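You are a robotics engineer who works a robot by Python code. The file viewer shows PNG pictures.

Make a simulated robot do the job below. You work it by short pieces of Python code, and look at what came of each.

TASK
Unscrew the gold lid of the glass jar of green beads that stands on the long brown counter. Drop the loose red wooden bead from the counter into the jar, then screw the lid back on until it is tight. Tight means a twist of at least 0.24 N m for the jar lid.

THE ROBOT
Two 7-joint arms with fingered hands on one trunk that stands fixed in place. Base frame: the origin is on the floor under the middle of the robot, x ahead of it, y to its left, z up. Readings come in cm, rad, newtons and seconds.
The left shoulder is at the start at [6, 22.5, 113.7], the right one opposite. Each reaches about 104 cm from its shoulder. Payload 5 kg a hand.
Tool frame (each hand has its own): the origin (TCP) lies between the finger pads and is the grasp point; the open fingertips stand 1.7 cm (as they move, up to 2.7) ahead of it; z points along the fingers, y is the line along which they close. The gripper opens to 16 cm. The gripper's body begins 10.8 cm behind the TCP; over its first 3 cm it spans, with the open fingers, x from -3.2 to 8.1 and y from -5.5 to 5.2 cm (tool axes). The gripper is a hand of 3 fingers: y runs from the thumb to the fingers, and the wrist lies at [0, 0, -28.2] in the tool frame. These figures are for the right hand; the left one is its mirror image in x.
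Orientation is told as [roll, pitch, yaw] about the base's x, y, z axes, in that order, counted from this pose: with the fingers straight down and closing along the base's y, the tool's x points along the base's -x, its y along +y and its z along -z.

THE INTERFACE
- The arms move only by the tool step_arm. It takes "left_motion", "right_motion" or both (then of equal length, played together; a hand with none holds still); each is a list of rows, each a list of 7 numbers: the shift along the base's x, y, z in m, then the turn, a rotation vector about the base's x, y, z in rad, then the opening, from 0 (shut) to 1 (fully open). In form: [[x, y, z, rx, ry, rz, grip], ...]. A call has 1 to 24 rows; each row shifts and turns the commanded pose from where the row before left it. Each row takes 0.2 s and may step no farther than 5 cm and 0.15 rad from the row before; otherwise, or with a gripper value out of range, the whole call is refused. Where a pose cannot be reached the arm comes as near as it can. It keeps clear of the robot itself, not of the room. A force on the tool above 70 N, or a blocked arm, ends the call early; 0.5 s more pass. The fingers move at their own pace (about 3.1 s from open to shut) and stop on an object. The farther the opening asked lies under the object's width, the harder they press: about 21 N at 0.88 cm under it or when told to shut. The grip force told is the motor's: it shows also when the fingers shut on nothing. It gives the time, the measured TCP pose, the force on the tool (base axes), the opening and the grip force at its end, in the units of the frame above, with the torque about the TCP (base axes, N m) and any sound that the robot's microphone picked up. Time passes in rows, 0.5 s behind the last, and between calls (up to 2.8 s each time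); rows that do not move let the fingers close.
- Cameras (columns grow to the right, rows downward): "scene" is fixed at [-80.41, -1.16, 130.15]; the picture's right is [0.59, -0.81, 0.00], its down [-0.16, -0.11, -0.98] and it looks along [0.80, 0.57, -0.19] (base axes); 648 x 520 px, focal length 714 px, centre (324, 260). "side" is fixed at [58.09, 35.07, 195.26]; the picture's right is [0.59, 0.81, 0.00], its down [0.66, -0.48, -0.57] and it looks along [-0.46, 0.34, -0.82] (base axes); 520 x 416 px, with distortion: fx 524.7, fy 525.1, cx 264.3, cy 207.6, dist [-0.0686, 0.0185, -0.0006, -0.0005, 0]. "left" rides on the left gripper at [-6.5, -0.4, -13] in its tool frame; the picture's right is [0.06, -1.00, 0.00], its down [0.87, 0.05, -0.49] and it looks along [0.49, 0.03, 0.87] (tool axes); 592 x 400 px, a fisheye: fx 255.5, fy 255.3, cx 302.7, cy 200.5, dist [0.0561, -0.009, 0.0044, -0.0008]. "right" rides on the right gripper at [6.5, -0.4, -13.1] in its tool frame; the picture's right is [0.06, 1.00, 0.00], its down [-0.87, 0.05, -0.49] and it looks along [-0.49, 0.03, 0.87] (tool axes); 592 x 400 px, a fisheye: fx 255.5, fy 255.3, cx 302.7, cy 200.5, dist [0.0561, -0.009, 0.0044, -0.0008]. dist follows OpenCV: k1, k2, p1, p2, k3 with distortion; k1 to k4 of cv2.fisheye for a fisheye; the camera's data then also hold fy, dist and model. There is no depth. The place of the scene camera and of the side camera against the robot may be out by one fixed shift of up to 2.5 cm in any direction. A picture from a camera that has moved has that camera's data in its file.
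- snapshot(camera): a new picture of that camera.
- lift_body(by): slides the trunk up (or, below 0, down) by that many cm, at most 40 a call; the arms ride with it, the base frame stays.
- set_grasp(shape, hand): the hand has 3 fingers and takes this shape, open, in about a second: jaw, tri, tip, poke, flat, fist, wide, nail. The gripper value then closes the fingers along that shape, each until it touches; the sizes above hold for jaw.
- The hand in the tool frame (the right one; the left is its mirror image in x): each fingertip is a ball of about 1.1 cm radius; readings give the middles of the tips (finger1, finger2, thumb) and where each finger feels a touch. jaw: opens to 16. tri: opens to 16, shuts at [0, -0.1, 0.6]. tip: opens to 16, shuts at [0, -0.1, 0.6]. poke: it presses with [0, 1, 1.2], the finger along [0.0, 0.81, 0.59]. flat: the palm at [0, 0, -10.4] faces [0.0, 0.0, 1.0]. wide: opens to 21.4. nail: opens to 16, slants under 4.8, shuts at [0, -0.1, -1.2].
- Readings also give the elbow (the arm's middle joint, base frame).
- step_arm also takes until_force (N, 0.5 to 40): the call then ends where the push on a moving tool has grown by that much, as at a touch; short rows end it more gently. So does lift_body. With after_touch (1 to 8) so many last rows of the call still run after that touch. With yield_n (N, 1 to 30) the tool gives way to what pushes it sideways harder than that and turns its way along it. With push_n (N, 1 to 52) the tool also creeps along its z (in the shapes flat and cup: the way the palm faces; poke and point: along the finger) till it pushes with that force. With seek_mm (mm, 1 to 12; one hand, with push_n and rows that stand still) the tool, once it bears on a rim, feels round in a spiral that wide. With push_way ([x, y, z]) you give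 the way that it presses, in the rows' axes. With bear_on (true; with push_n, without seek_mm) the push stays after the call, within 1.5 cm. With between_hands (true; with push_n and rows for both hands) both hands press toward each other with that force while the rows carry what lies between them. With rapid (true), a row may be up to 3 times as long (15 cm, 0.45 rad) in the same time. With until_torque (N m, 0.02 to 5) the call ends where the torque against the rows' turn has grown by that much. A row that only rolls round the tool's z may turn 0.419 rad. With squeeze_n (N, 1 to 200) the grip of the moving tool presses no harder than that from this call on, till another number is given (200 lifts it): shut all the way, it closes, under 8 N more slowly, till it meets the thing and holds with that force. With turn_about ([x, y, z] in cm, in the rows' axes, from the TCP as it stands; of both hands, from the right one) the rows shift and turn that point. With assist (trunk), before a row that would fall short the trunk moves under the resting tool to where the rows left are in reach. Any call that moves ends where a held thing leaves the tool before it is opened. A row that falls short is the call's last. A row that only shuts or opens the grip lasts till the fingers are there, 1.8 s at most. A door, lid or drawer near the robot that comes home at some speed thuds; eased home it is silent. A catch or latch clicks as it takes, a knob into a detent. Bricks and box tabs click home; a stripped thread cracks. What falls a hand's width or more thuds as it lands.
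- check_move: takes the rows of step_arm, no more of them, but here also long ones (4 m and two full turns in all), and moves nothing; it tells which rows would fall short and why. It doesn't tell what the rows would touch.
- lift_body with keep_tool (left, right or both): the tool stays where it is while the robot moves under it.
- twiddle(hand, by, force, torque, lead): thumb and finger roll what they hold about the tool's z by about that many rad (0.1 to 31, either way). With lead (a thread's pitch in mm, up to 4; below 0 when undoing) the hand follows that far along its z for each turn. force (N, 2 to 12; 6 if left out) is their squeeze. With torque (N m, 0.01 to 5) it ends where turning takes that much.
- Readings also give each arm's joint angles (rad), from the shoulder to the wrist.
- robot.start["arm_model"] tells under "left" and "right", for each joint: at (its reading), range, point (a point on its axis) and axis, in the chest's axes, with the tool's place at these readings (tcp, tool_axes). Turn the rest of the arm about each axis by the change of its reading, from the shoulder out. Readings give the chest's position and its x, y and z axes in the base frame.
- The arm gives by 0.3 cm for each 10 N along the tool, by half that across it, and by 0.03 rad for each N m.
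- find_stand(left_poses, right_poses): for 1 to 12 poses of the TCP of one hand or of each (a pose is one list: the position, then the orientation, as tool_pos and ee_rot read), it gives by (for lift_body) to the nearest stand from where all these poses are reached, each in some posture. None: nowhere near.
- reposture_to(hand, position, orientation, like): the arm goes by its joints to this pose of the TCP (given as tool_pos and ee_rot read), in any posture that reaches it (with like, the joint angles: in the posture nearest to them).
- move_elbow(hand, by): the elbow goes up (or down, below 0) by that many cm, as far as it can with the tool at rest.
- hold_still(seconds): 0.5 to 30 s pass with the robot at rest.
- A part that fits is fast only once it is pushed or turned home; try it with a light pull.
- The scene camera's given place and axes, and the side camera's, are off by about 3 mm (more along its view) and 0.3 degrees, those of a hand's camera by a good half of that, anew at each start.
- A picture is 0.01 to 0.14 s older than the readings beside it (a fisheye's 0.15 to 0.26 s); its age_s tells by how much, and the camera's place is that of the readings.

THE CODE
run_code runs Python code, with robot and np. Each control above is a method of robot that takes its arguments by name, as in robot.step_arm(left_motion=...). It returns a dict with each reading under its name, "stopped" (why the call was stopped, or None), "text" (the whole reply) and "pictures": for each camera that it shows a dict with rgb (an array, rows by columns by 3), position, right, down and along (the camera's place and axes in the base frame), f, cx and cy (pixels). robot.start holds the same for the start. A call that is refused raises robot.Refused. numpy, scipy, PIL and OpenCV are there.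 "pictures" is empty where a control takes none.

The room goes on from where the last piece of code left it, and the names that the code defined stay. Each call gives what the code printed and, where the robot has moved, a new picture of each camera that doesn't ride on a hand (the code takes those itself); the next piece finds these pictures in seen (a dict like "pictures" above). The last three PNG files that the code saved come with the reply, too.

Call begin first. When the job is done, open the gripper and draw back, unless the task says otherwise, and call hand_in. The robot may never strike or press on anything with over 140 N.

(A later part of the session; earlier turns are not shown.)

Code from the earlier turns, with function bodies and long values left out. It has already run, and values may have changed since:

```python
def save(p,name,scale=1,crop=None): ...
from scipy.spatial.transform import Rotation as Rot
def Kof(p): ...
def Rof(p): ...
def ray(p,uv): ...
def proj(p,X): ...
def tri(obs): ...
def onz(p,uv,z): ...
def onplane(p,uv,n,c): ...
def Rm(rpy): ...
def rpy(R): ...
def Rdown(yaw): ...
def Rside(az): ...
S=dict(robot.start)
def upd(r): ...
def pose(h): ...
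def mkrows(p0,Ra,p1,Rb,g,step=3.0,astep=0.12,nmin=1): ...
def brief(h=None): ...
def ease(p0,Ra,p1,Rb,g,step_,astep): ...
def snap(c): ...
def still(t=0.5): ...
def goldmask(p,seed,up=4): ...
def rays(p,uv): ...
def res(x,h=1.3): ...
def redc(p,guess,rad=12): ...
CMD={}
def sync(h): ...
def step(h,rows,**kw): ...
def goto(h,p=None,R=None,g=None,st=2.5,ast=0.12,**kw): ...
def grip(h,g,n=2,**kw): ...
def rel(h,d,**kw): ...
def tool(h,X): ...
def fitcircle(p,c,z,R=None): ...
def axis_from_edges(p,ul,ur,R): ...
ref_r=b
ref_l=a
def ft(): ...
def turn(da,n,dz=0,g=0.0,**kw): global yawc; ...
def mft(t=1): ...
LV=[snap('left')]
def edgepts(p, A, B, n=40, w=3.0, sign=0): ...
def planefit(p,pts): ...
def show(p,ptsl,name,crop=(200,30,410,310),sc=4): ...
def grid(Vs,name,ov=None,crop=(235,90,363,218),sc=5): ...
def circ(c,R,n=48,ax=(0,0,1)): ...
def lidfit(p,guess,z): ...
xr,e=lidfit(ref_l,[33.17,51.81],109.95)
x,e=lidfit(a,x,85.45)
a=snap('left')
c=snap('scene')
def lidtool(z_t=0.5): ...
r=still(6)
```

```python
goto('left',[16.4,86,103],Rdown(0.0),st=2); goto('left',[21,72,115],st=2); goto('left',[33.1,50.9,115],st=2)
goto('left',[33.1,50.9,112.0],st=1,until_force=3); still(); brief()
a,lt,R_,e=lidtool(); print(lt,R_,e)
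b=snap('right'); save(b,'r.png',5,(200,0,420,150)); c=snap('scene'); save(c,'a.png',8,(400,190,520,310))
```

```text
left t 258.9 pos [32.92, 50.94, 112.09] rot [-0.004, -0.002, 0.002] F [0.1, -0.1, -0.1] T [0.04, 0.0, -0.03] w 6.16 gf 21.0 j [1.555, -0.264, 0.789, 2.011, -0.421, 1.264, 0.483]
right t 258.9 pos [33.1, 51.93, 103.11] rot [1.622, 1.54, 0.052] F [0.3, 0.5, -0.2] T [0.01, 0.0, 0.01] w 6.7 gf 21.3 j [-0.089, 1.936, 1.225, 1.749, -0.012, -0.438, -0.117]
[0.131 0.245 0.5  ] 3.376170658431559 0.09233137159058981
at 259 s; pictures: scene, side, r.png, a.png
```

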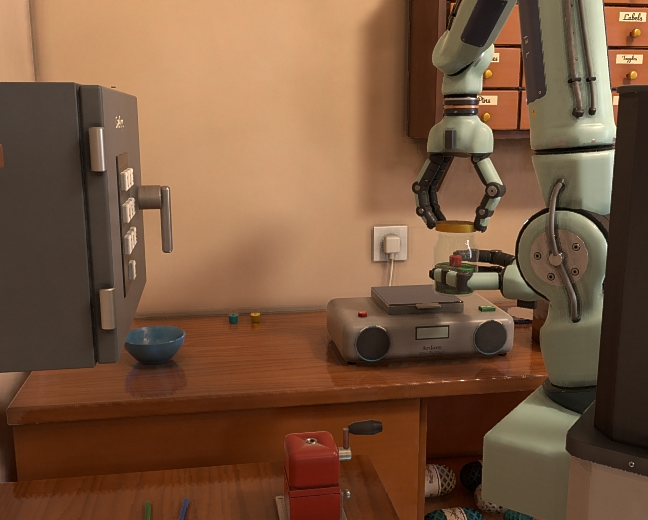

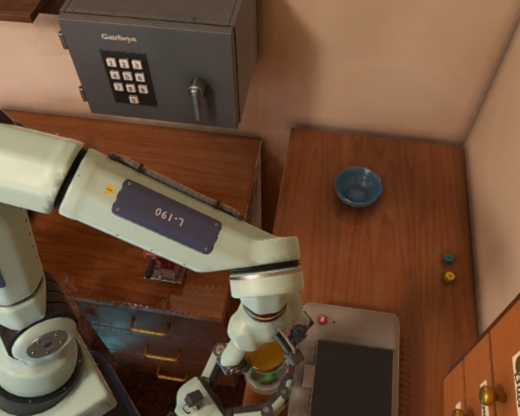

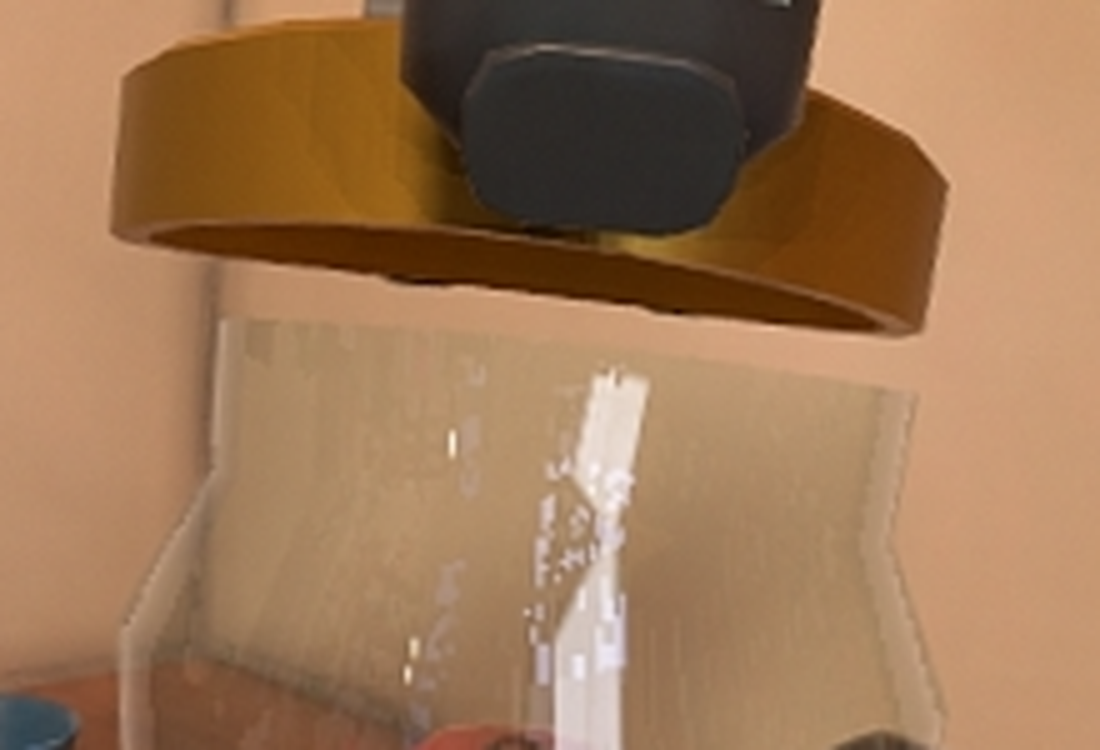

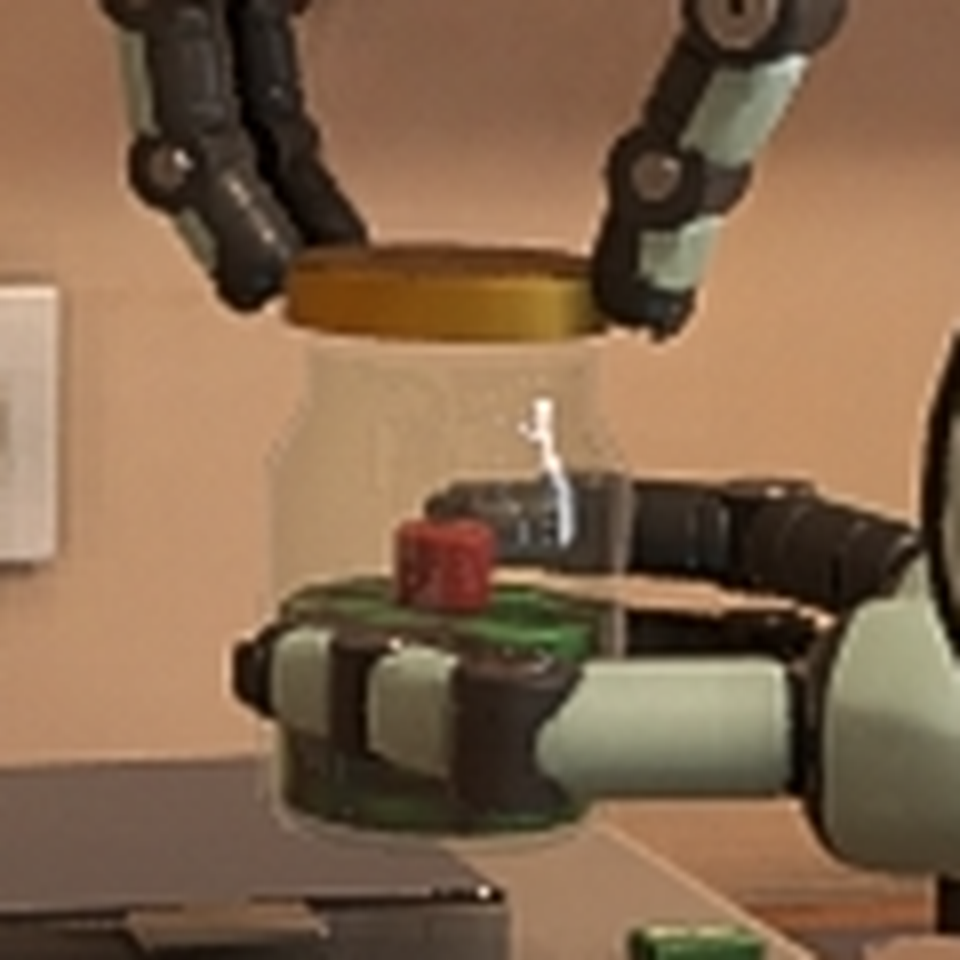

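```python
def half(p,ul,ur):
    d1=ray(p,ul)[1]; d2=ray(p,ur)[1]; a1=np.arctan2(d1[1],d1[0]); a2=np.arctan2(d2[1],d2[0]); return abs(a1-a2)/2,(a1+a2)/2
f2=lambda u,v:(u/2-.25,v/2-.25)
f5=lambda u,v:(200+u/5-.4,v/5-.4)
hl,ml=half(ref_r,f2(467.5,178),f2(765.5,200)); hb,mb=half(ref_r,f2(452,262),f2(767,275))
print('ref lid',np.degrees([hl,ml]),'body',np.degrees([hb,mb]),'ratio',np.sin(hl)/np.sin(hb),'dist for R3.36',3.36/np.sin(hl))
RL=3.36; RB=RL*np.sin(hb)/np.sin(hl)
hb,mb=half(b,f5(120,640),f5(945,730)); db=RB/np.sin(hb); hn,mn=half(b,f5(220,325),f5(917,398)); print('Rbody',RB,'dist',db,'Rneck',db*np.sin(hn),np.degrees([mb,mn]))
hl,ml=half(b,f5(111,228),f5(922,324)); dl=RL/np.sin(hl); print('lid',dl,np.degrees(ml))
o=b['position'][:2]
cn=o+db*np.array([np.cos(mn),np.sin(mn)]); cl=o+dl*np.array([np.cos(ml),np.sin(ml)]); print('neck',cn,'lid',cl,'delta',cn-cl)
for uv,dd in[(f5(111,232),dl*np.cos(hl)),(f5(921,328),dl*np.cos(hl)),(f5(123,78),dl*np.cos(hl)),(f5(949,185),dl*np.cos(hl)),(f5(220,320),db*np.cos(hn)),(f5(917,395),db*np.cos(hn))]:
    d=ray(b,uv)[1]; print(b['position']+d*dd/np.hypot(d[0],d[1]))
p,R=pose('left'); print('lid by left',p+R@[0.15,0.1,0.5])
```

```text
ref lid [16.113 88.684] body [17.821 88.92 ] ratio 0.9068267441314524 dist for R3.36 12.10672912803524
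Rbody 3.705228172574649 dist 11.495955693738933 Rneck 2.9377471421841745 [87.969 87.891]
lid 11.488227909303289 90.37835742290086
neck [32.893 50.168] lid [32.394 50.168] delta [0.499 0.   ]
[ 29.189  49.164 110.208]
[ 35.611  49.207 110.04 ]
[ 29.218  49.174 111.449]
[ 35.659  49.193 111.226]
[ 30.025  49.522 109.514]
[ 35.7    49.315 109.497]
lid by left [ 32.771  51.038 111.589]
at 259 s; pictures: none, as the robot has not moved
```

```python
p,R=CMD['left']
goto('left',p+[0.36,0.28,0.1],Rot.from_rotvec([0,0,2.1]).as_matrix()@R,ast=0.12); still(); brief()
b=snap('right'); save(b,'r.png',5,(200,0,420,150)); c=snap('scene'); save(c,'a.png',8,(400,190,520,310))
```

```text
left t 263.9 pos [33.31, 51.16, 112.21] rot [-0.001, 0.002, 2.097] F [-0.1, 0.0, -0.3] T [-0.03, -0.02, -0.02] w 6.13 gf 21.3 j [1.986, -0.438, 1.025, 1.997, -0.164, 1.288, 2.292]
right t 263.9 pos [33.1, 51.94, 103.05] rot [1.622, 1.54, 0.052] F [-0.4, -0.1, -0.9] T [0.03, 0.03, 0.02] w 6.7 gf 20.8 j [-0.089, 1.939, 1.223, 1.747, -0.016, -0.438, -0.117]
at 264 s; pictures: scene, side, r.png, a.png
```

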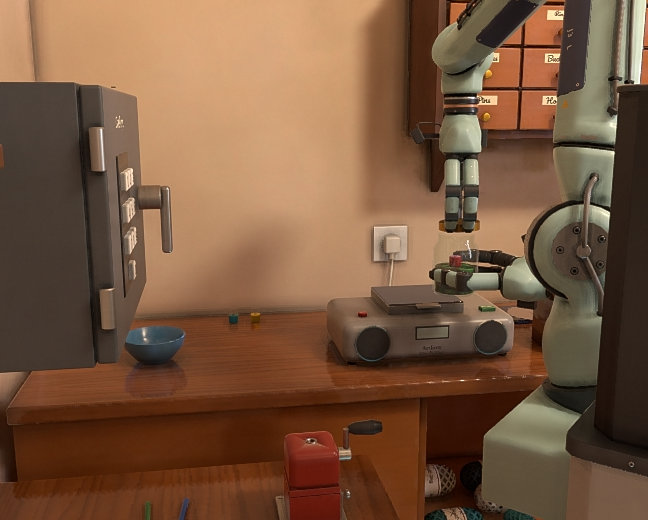

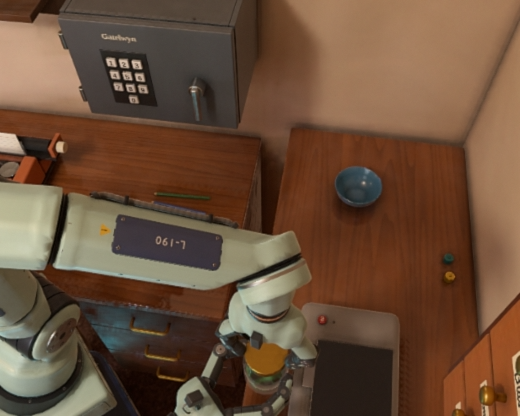

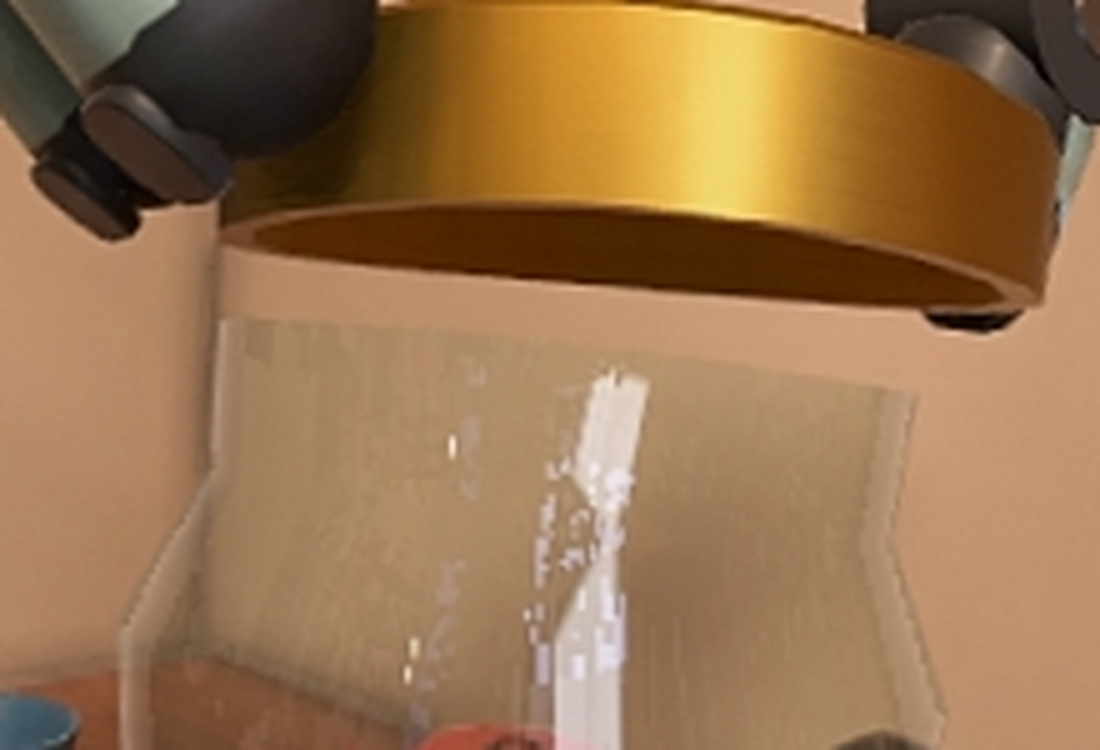

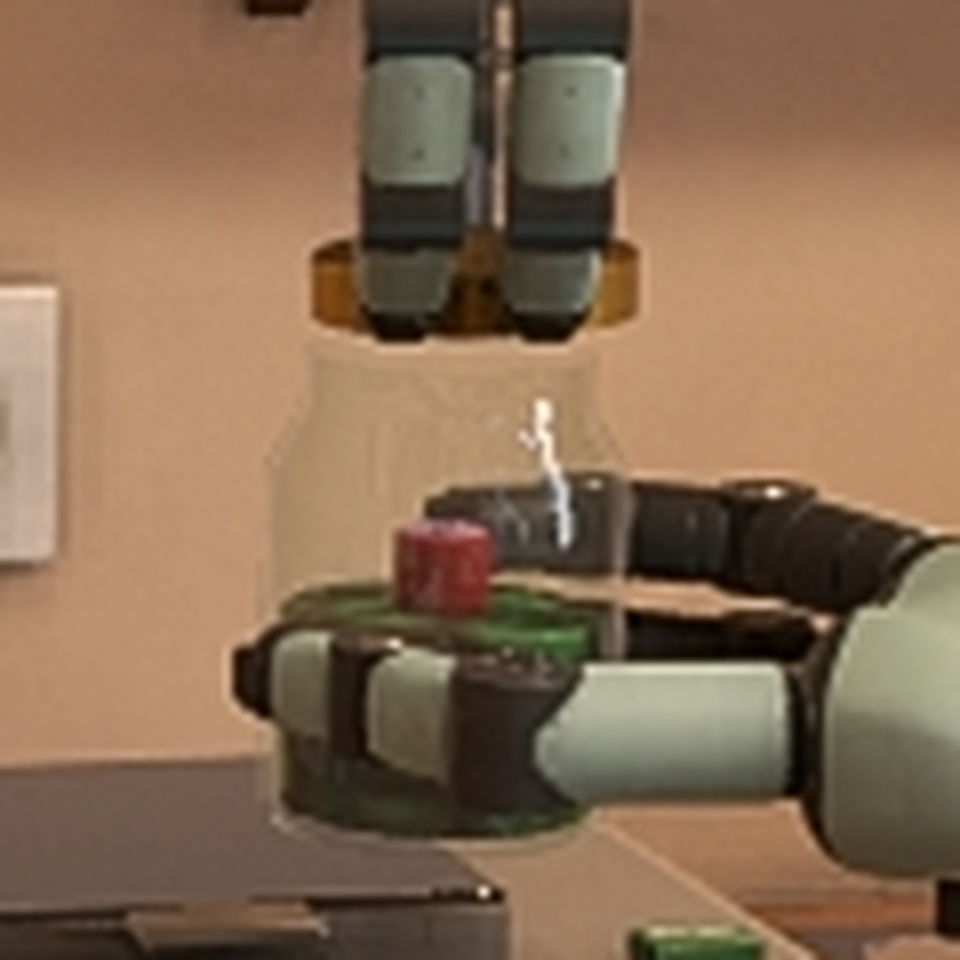

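```python
def delta(b,ul,ur):
    hb,mb=half(b,f5(120,640),f5(945,730)); db=RB/np.sin(hb); hn,mn=half(b,f5(220,325),f5(917,398))
    hl,ml=half(b,f5(*ul),f5(*ur)); dl=RL/np.sin(hl)
    cn=db*np.array([np.cos(mn),np.sin(mn)]); cl=dl*np.array([np.cos(ml),np.sin(ml)])
    zs=[]
    for uv in (f5(*ul),f5(*ur)):
        d=ray(b,uv)[1]; zs.append(d[2]*dl*np.cos(hl)/np.hypot(d[0],d[1]))
    print('delta',cn-cl,'heights over camera',np.round(zs,2)); return cn-cl
d=delta(b,(218,236),(1042,300)); print(S['left_elbow'])
rel('left',[d[0],d[1],-0.45]); still(); brief('left')
b=snap('right'); save(b,'r.png',5,(200,0,420,150)); c=snap('scene'); save(c,'a.png',8,(400,190,520,310))
```

```text
delta [-0.41   0.132] heights over camera [0.71 0.95]
[15.32, 23.51, 153.17]
left t 264.9 pos [32.93, 51.29, 111.73] rot [-0.001, 0.002, 2.097] F [0.5, 0.0, -0.6] T [0.01, -0.03, -0.02] w 6.13 gf 20.7 j [1.986, -0.436, 1.018, 2.011, -0.159, 1.269, 2.288]
at 265 s; pictures: scene, side, r.png, a.png
```

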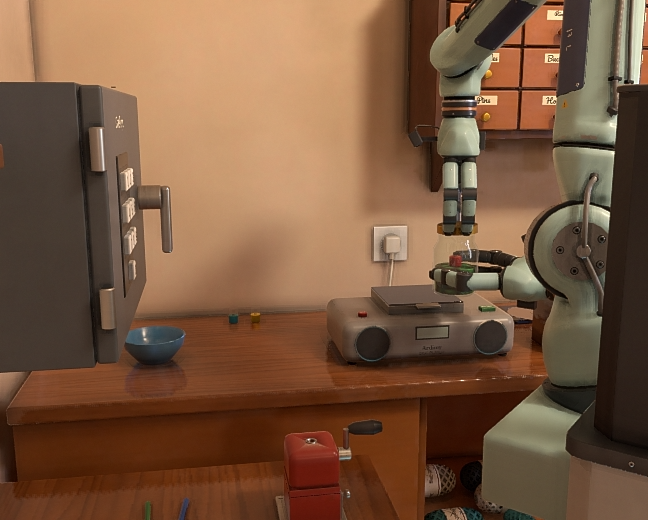

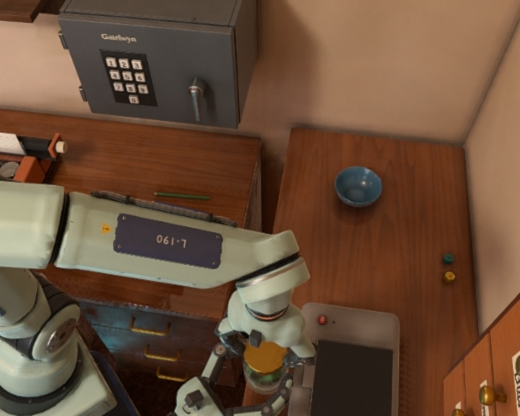

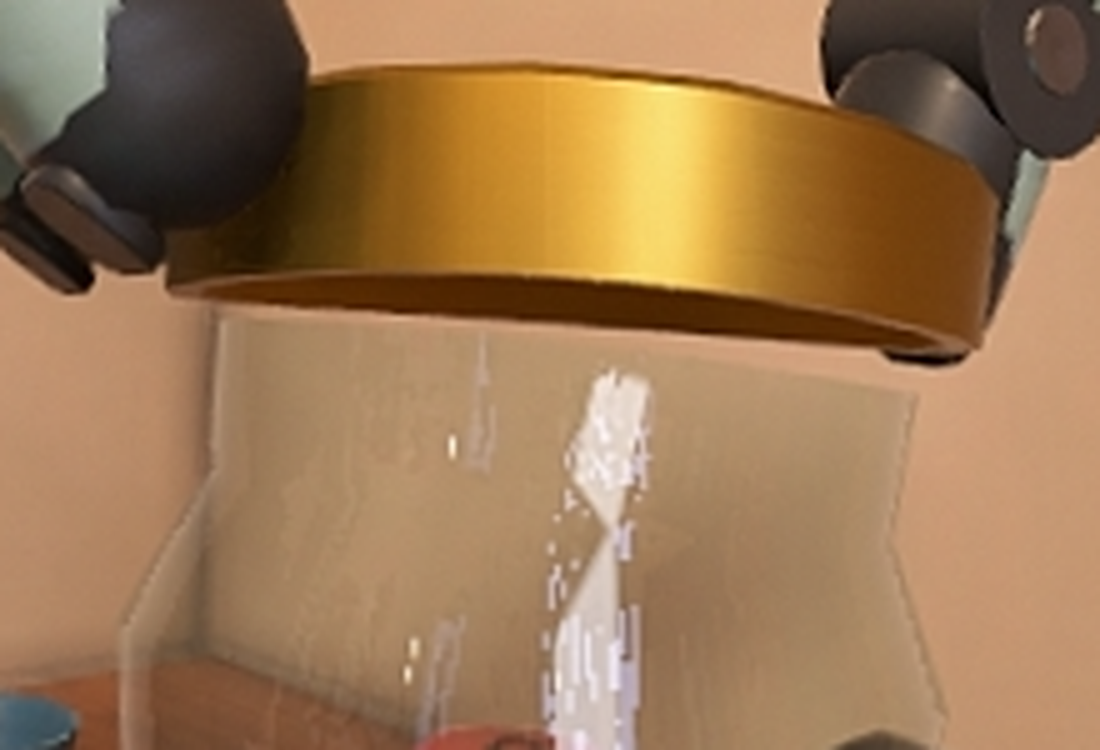

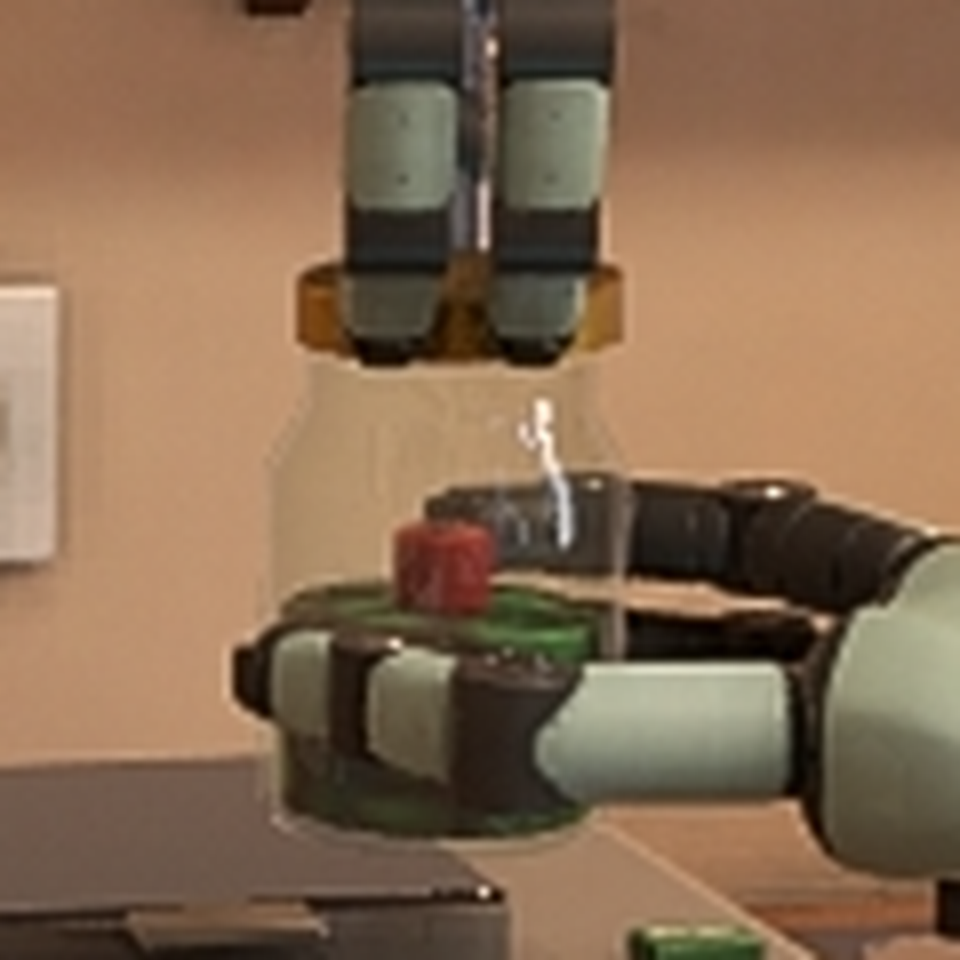

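```python
d=delta(b,(167,290),(980,346))
rv=np.array([0.02,0.028,0]); comp=-np.cross(rv,[0,0,-1.6])
step('left',[list((np.array([d[0]*0.5,0.07,0])+comp)/200)+list(rv/2)+[0.0]]*2); still()
b=snap('right'); save(b,'r0.png',5,(200,0,420,150)); brief('left')
r=step('left',[[0,0,-0.0008,0,0,0,0.0]]*16,until_force=3); ft(); mft()
b=snap('right'); save(b,'r.png',5,(200,0,420,150)); c=snap('scene'); save(c,'a.png',8,(400,190,520,310))
```

```text
delta [0.005 0.043] heights over camera [0.27 0.5 ]
left t 266.2 pos [32.95, 51.49, 111.73] rot [0.013, -0.031, 2.103] F [0.4, -0.6, -0.9] T [-0.02, 0.03, -0.04] w 6.13 gf 21.0 j [2.011, -0.454, 1.049, 2.005, -0.178, 1.272, 2.314]
STOPPED: stopped in row 10 (left hand): the force on the tool changed by as much as was asked; the commanded pose now lies on the row's line, as far along as the tool got
yawc 1.94 L [ 32.96  51.46 111.27] [ 0.014 -0.031  2.102] F [0.2, 0.0, 0.8] T [-0.01, 0.06, -0.03] w 6.13 | R [33.1, 51.89, 102.88] F [0.4, -0.8, 0.0] T [0.04, -0.05, -0.03] w 6.7 j7 2.321
   mean L [0.03, -0.16, 0.93] R [-0.16, -0.15, 0.05] TL [0.01, 0.01, 0.02] TR [0.02, -0.02, 0.02] cmd [ 32.96  51.46 111.27]
at 270 s; pictures: scene, side, r0.png, r.png, a.png
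```

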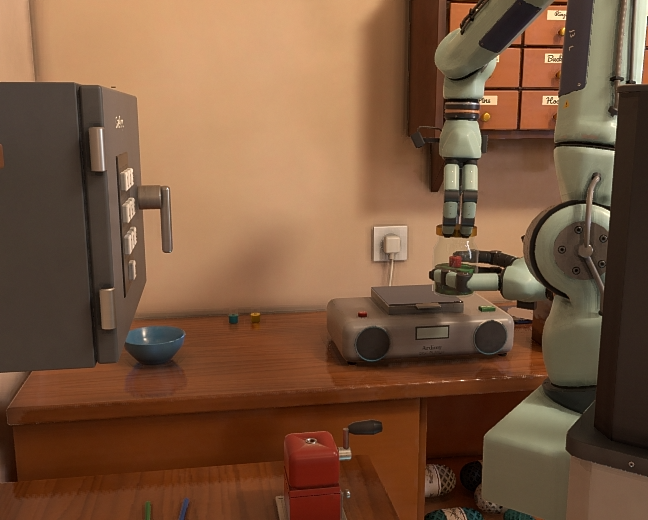

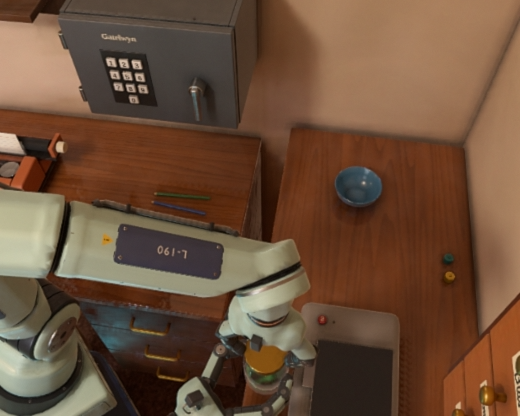

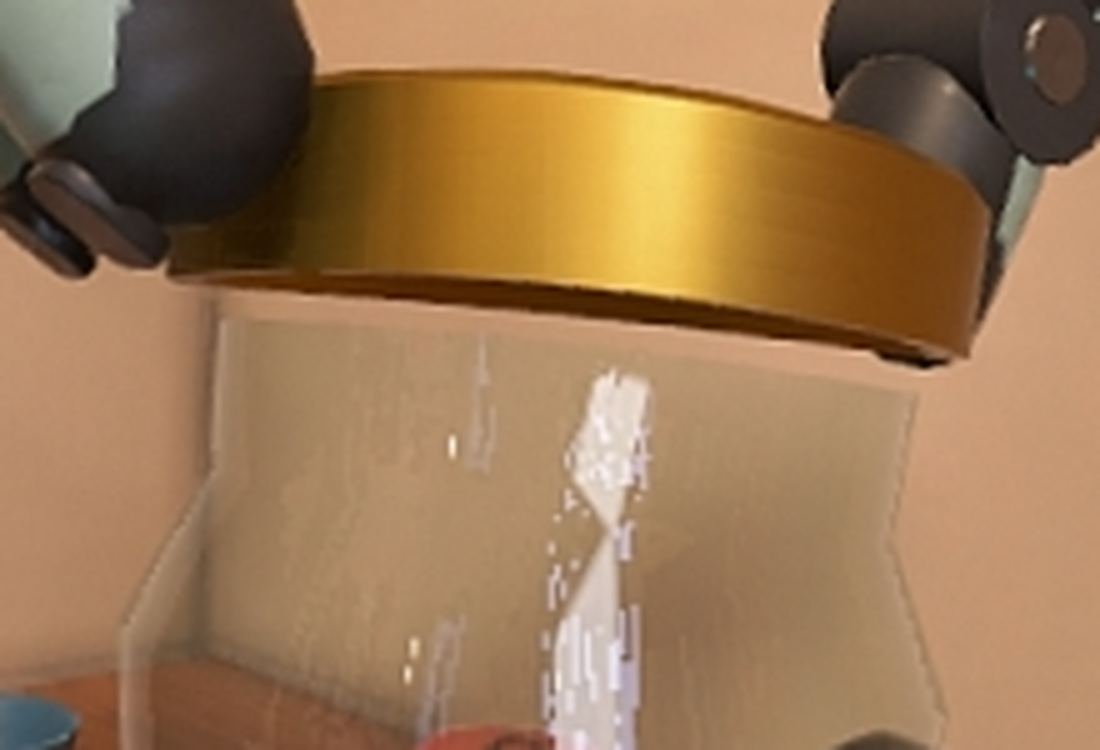

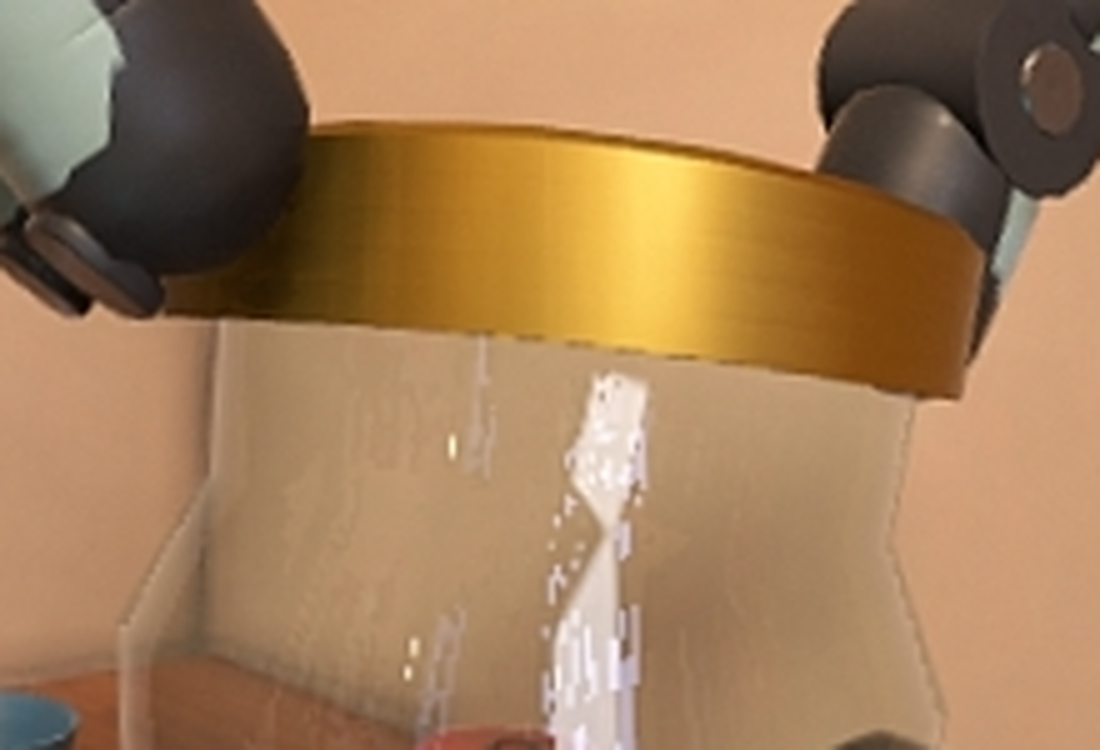

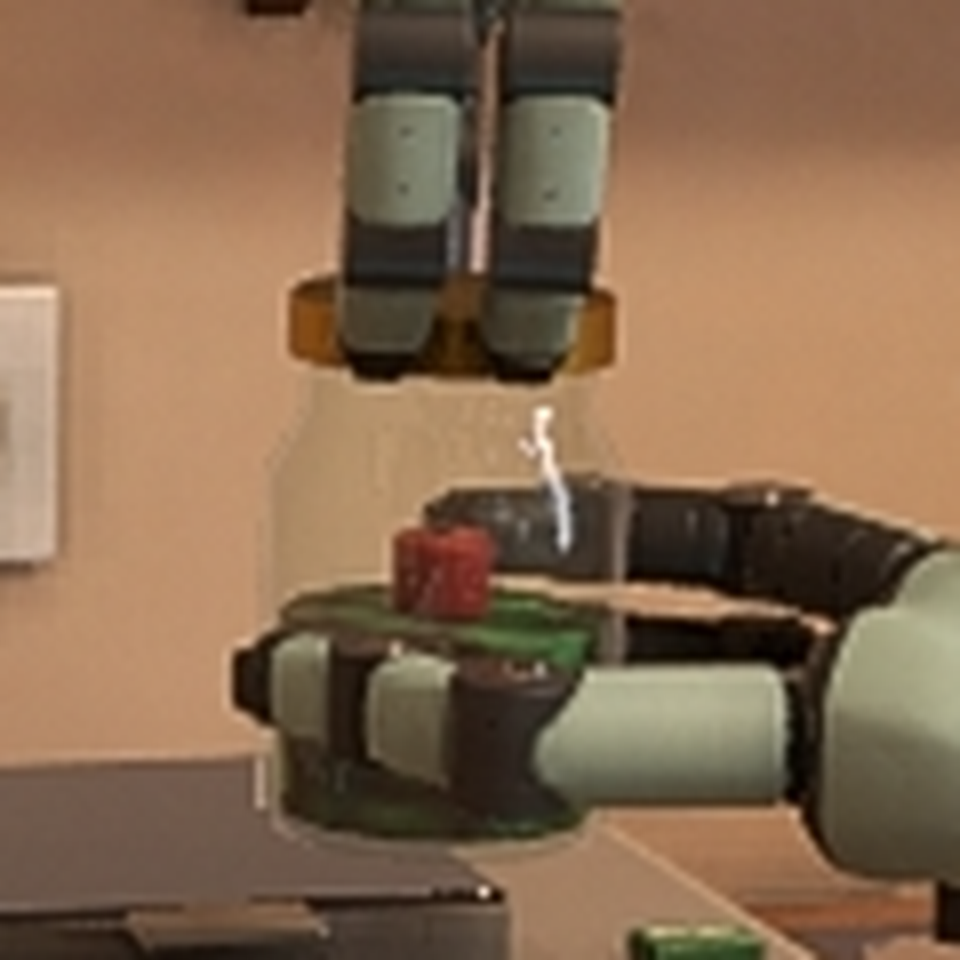

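```python
d=delta(b,(162,313),(963,398))
step('left',[[0,0,0.0015,0,0,0,0.0],[0.0005,-0.0012,0,0,0,0,0.0]]); still()
b=snap('right'); save(b,'r0.png',5,(200,0,420,150)); brief('left')
r=step('left',[[0,0,-0.0008,0,0,0,0.0]]*14,until_force=3); ft(); mft()
b=snap('right'); save(b,'r.png',5,(200,0,420,150)); c=snap('scene'); save(c,'a.png',8,(400,190,520,310))
```

```text
delta [ 0.054 -0.016] heights over camera [0.06 0.05]
left t 271.0 pos [32.98, 51.36, 111.36] rot [0.013, -0.031, 2.102] F [0.0, 0.1, 0.3] T [0.0, 0.0, 0.0] w 6.13 gf 21.3 j [1.976, -0.422, 1.045, 2.014, -0.209, 1.25, 2.367]
STOPPED: stopped in row 6 (left hand): the force on the tool changed by as much as was asked; the commanded pose now lies on the row's line, as far along as the tool got
yawc 1.94 L [ 33.04  51.33 111.24] [ 0.012 -0.03   2.104] F [0.8, 0.2, 0.3] T [0.06, 0.01, -0.04] w 6.13 | R [33.12, 51.84, 102.76] F [0.3, -0.8, -0.1] T [0.03, 0.01, -0.02] w 6.7 j7 2.372
   mean L [-0.08, -0.14, 0.36] R [-0.01, -0.24, 0.11] TL [0.0, 0.0, 0.0] TR [0.05, -0.06, 0.0] cmd [ 33.04  51.33 111.24]
at 274 s; pictures: scene, side, r0.png, r.png, a.png
```

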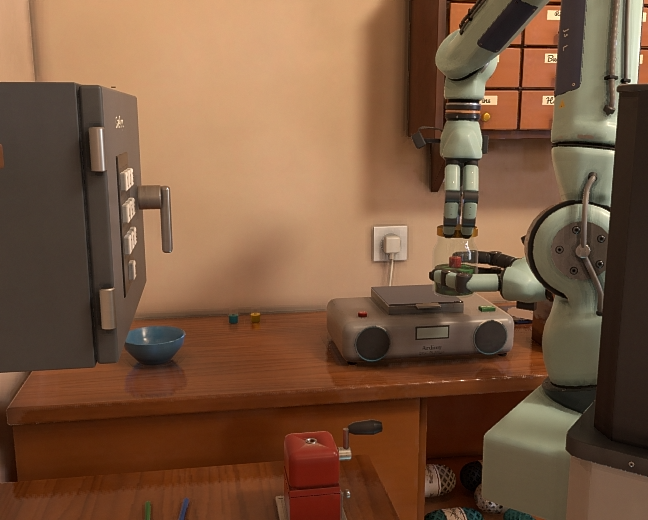

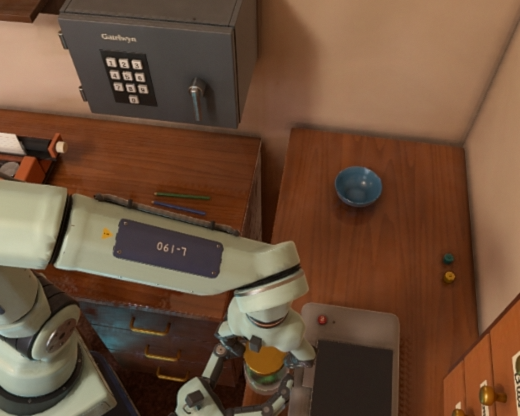

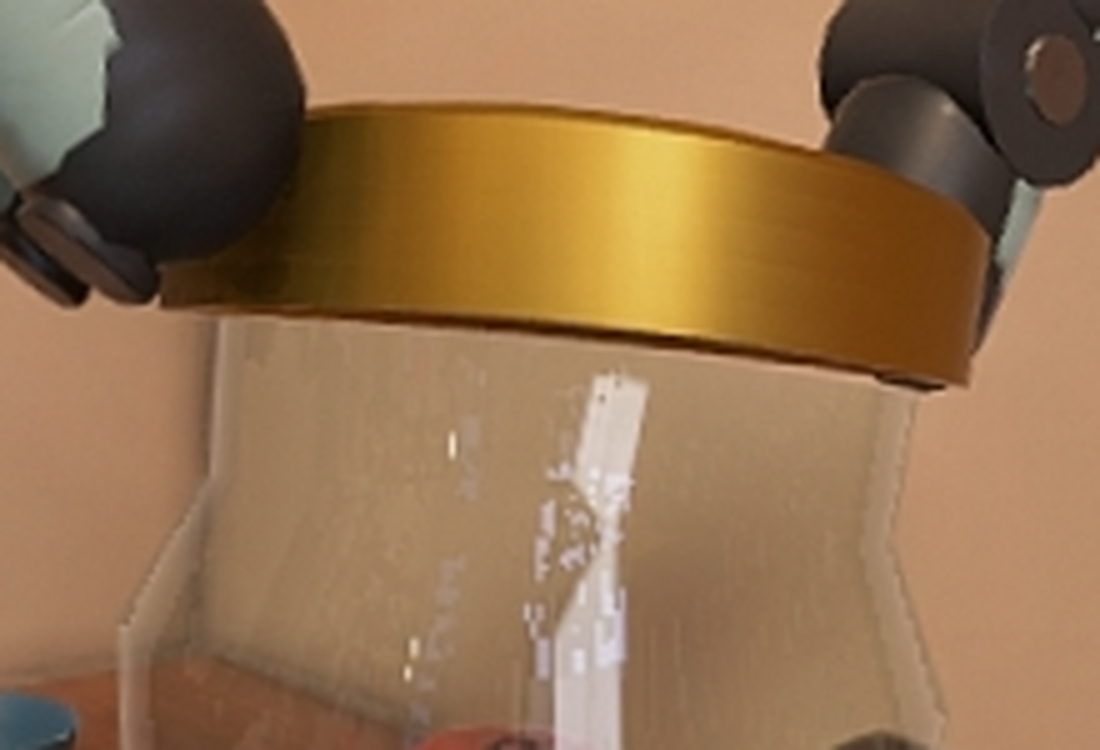

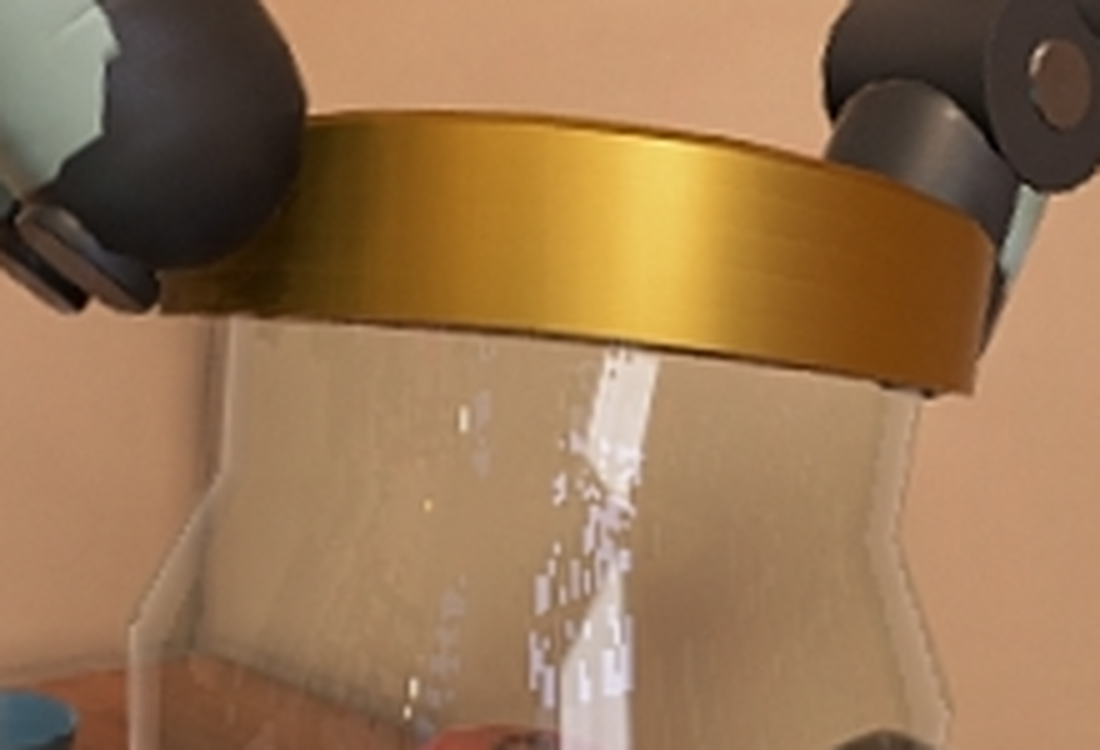

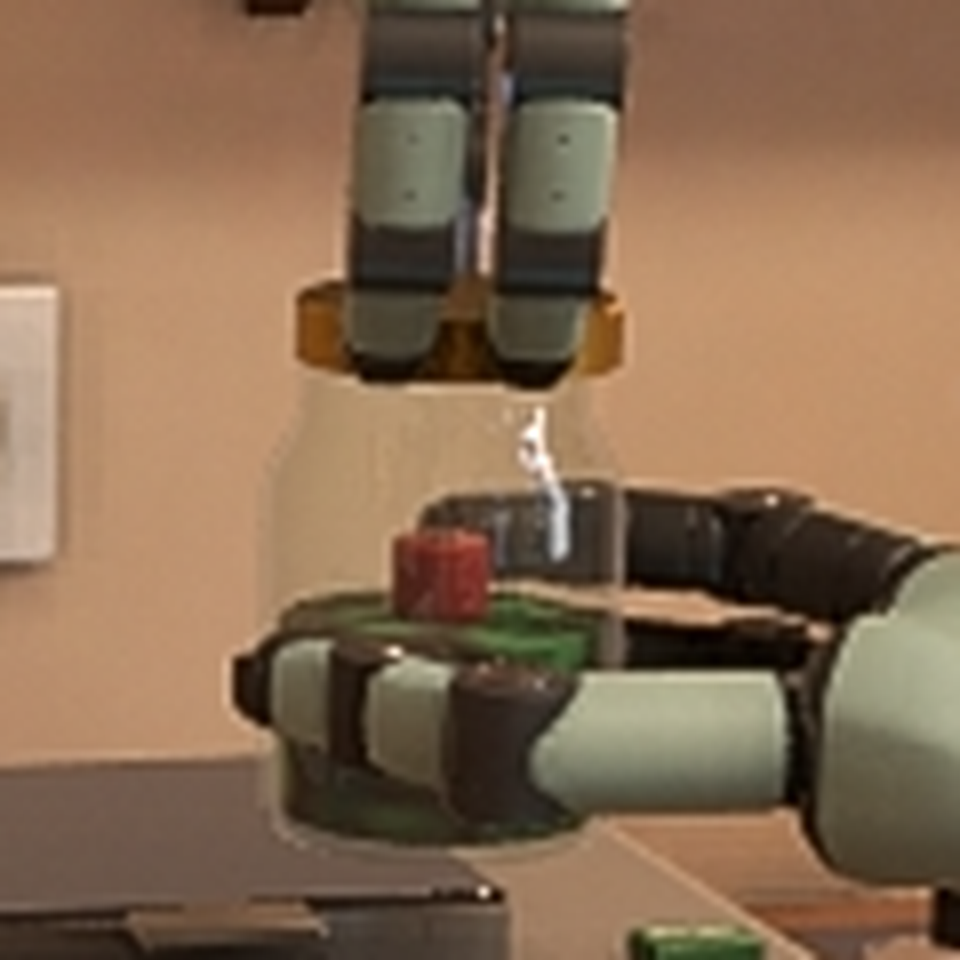

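```python
def delta2(b,nl,nr,ul,ur):
    hn,mn=half(b,f5(*nl),f5(*nr)); db=2.9377/np.sin(hn)
    hl,ml=half(b,f5(*ul),f5(*ur)); dl=RL/np.sin(hl)
    cn=db*np.array([np.cos(mn),np.sin(mn)]); cl=dl*np.array([np.cos(ml),np.sin(ml)]); print('delta',cn-cl); return cn-cl
d=delta2(b,(229,325),(921,398),(160,310),(973,392))
step('left',[[0,0,0.0015,0,0,0,0.0],[(d[0]+0.07)/100,(d[1]+0.02)/100,0,0,0,-0.11,0.0],[0,0,0,0,0,-0.11,0.0]]); still(); brief()
b=snap('right'); save(b,'r.png',5,(200,0,420,150)); c=snap('scene'); save(c,'a.png',8,(400,190,520,310))
```

```text
delta [0.089 0.215]
left t 275.3 pos [33.15, 51.45, 111.18] rot [0.014, -0.031, 1.888] F [0.0, 0.6, 0.5] T [0.03, 0.03, 0.01] w 6.13 gf 21.1 j [1.915, -0.375, 1.033, 2.014, -0.267, 1.232, 2.225]
right t 275.3 pos [33.12, 51.83, 102.75] rot [1.623, 1.54, 0.055] F [0.2, -0.1, -0.5] T [0.01, 0.0, 0.02] w 6.7 gf 20.7 j [-0.087, 1.944, 1.223, 1.742, -0.021, -0.435, -0.119]
at 275 s; pictures: scene, side, r.png, a.png
```

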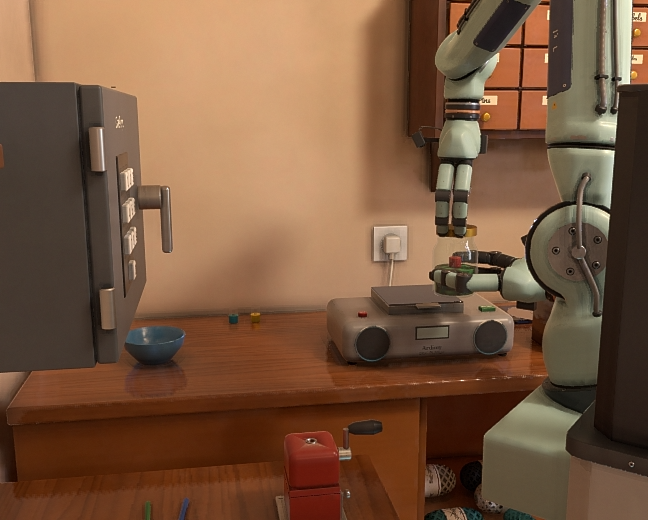

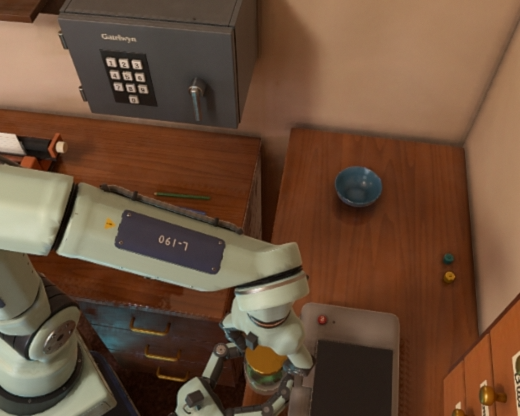

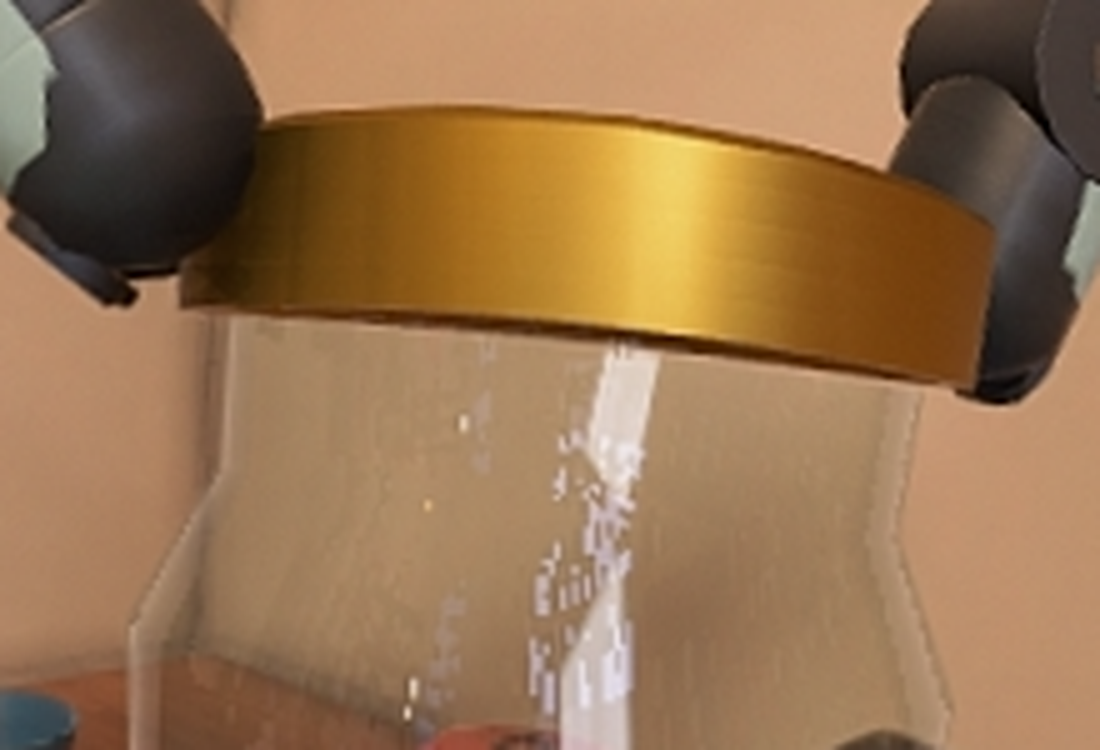

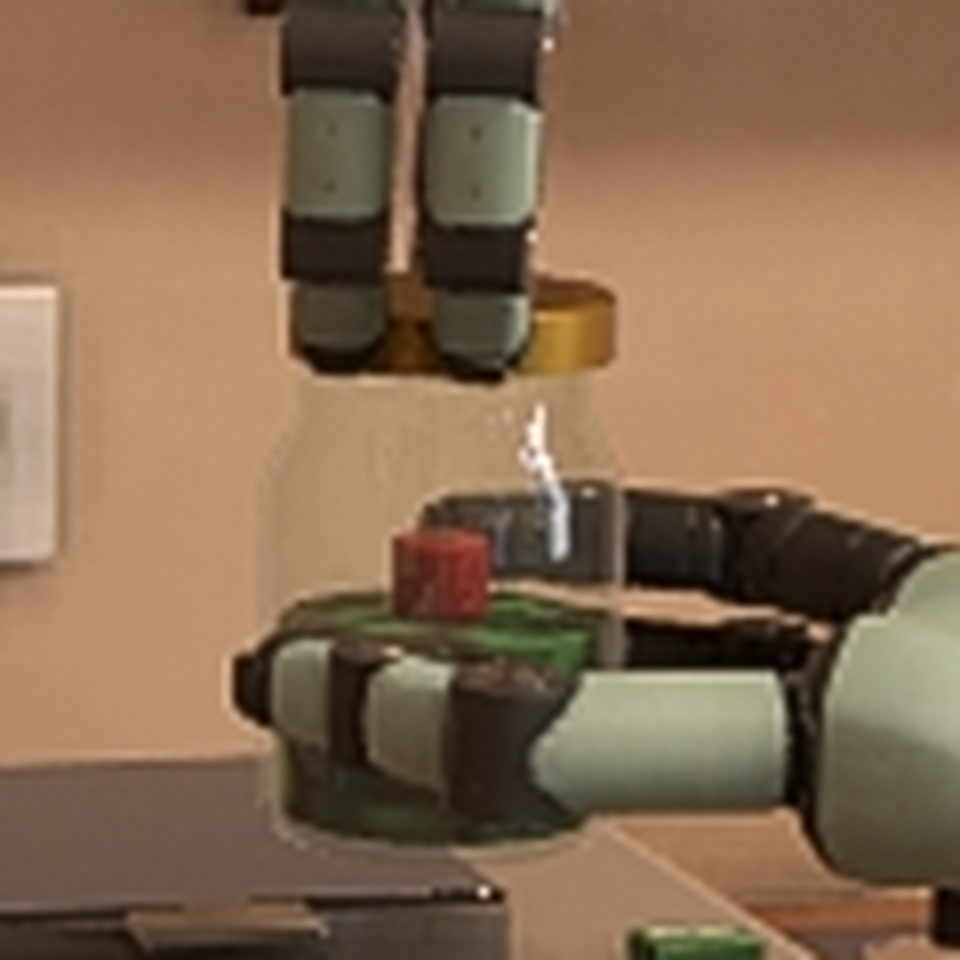

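```python
d=delta2(b,(229,325),(921,398),(179,307),(975,388))
def lower(n,dz=0.06,lim=1.6):
    for i in range(n):
        r=step('left',[[0,0,-dz/100,0,0,0,0.0]]+[[0,0,0,0,0,0,0.0]]*4)
        f=np.array(r['left_mean force']); print(i,S['left_tool_pos'],f,S['left_torque'],'R',S['right_tool_pos'],r['right_mean force'],S['right_torque'])
        if f[2]>lim: return False
    return True
ok=lower(10)
b=snap('right'); save(b,'r.png',5,(200,0,420,150))
```

```text
delta [-0.005 -0.022]
0 [33.14, 51.45, 111.18] [ 0.34  0.05 -0.28] [-0.02, -0.04, -0.02] R [33.12, 51.84, 102.75] [0.15, 0.29, 0.05] [0.02, 0.01, 0.01]
1 [33.14, 51.6, 111.27] [-0.08 -0.14  0.48] [0.0, -0.01, -0.03] R [33.12, 51.84, 102.73] [-0.09, 0.04, -0.29] [0.0, 0.05, -0.02]
2 [33.15, 51.59, 111.26] [ 0.   -0.25  0.12] [-0.02, -0.02, 0.0] R [33.12, 51.84, 102.75] [-0.28, 0.27, -0.19] [0.02, -0.01, -0.02]
3 [33.15, 51.59, 111.26] [ 0.01  0.07 -0.26] [0.0, 0.02, -0.01] R [33.12, 51.84, 102.75] [-0.09, 0.12, -0.05] [0.02, -0.01, -0.03]
4 [33.17, 51.44, 111.02] [-0.03  0.38 -0.12] [0.02, -0.04, 0.02] R [33.11, 51.83, 102.75] [0.23, -0.39, 0.04] [0.04, 0.02, 0.0]
5 [33.18, 51.45, 111.01] [-0.19 -0.05 -0.19] [0.0, 0.02, 0.02] R [33.12, 51.84, 102.75] [0.01, 0.02, -0.12] [0.01, -0.04, 0.01]
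6 [33.08, 51.56, 110.95] [ 0.61  0.27 -0.37] [-0.01, -0.03, 0.02] R [33.11, 51.83, 102.75] [-0.27, -0.26, 0.05] [0.04, -0.03, 0.0]
7 [33.18, 51.5, 110.78] [-0.49  0.05 -0.21] [-0.01, -0.05, -0.01] R [33.13, 51.83, 102.75] [-0.15, -0.7, -0.16] [0.02, -0.02, 0.02]
8 [33.13, 51.48, 110.75] [0.16 0.46 0.01] [0.02, 0.01, -0.03] R [33.11, 51.82, 102.74] [-0.29, -0.56, 0.26] [0.07, -0.02, 0.02]
9 [33.12, 51.43, 110.9] [ 0.2   0.51 -0.4 ] [-0.03, 0.02, -0.01] R [33.12, 51.83, 102.75] [0.03, -0.34, 0.1] [0.06, 0.01, -0.01]
at 286 s; pictures: scene, side, r.png
```

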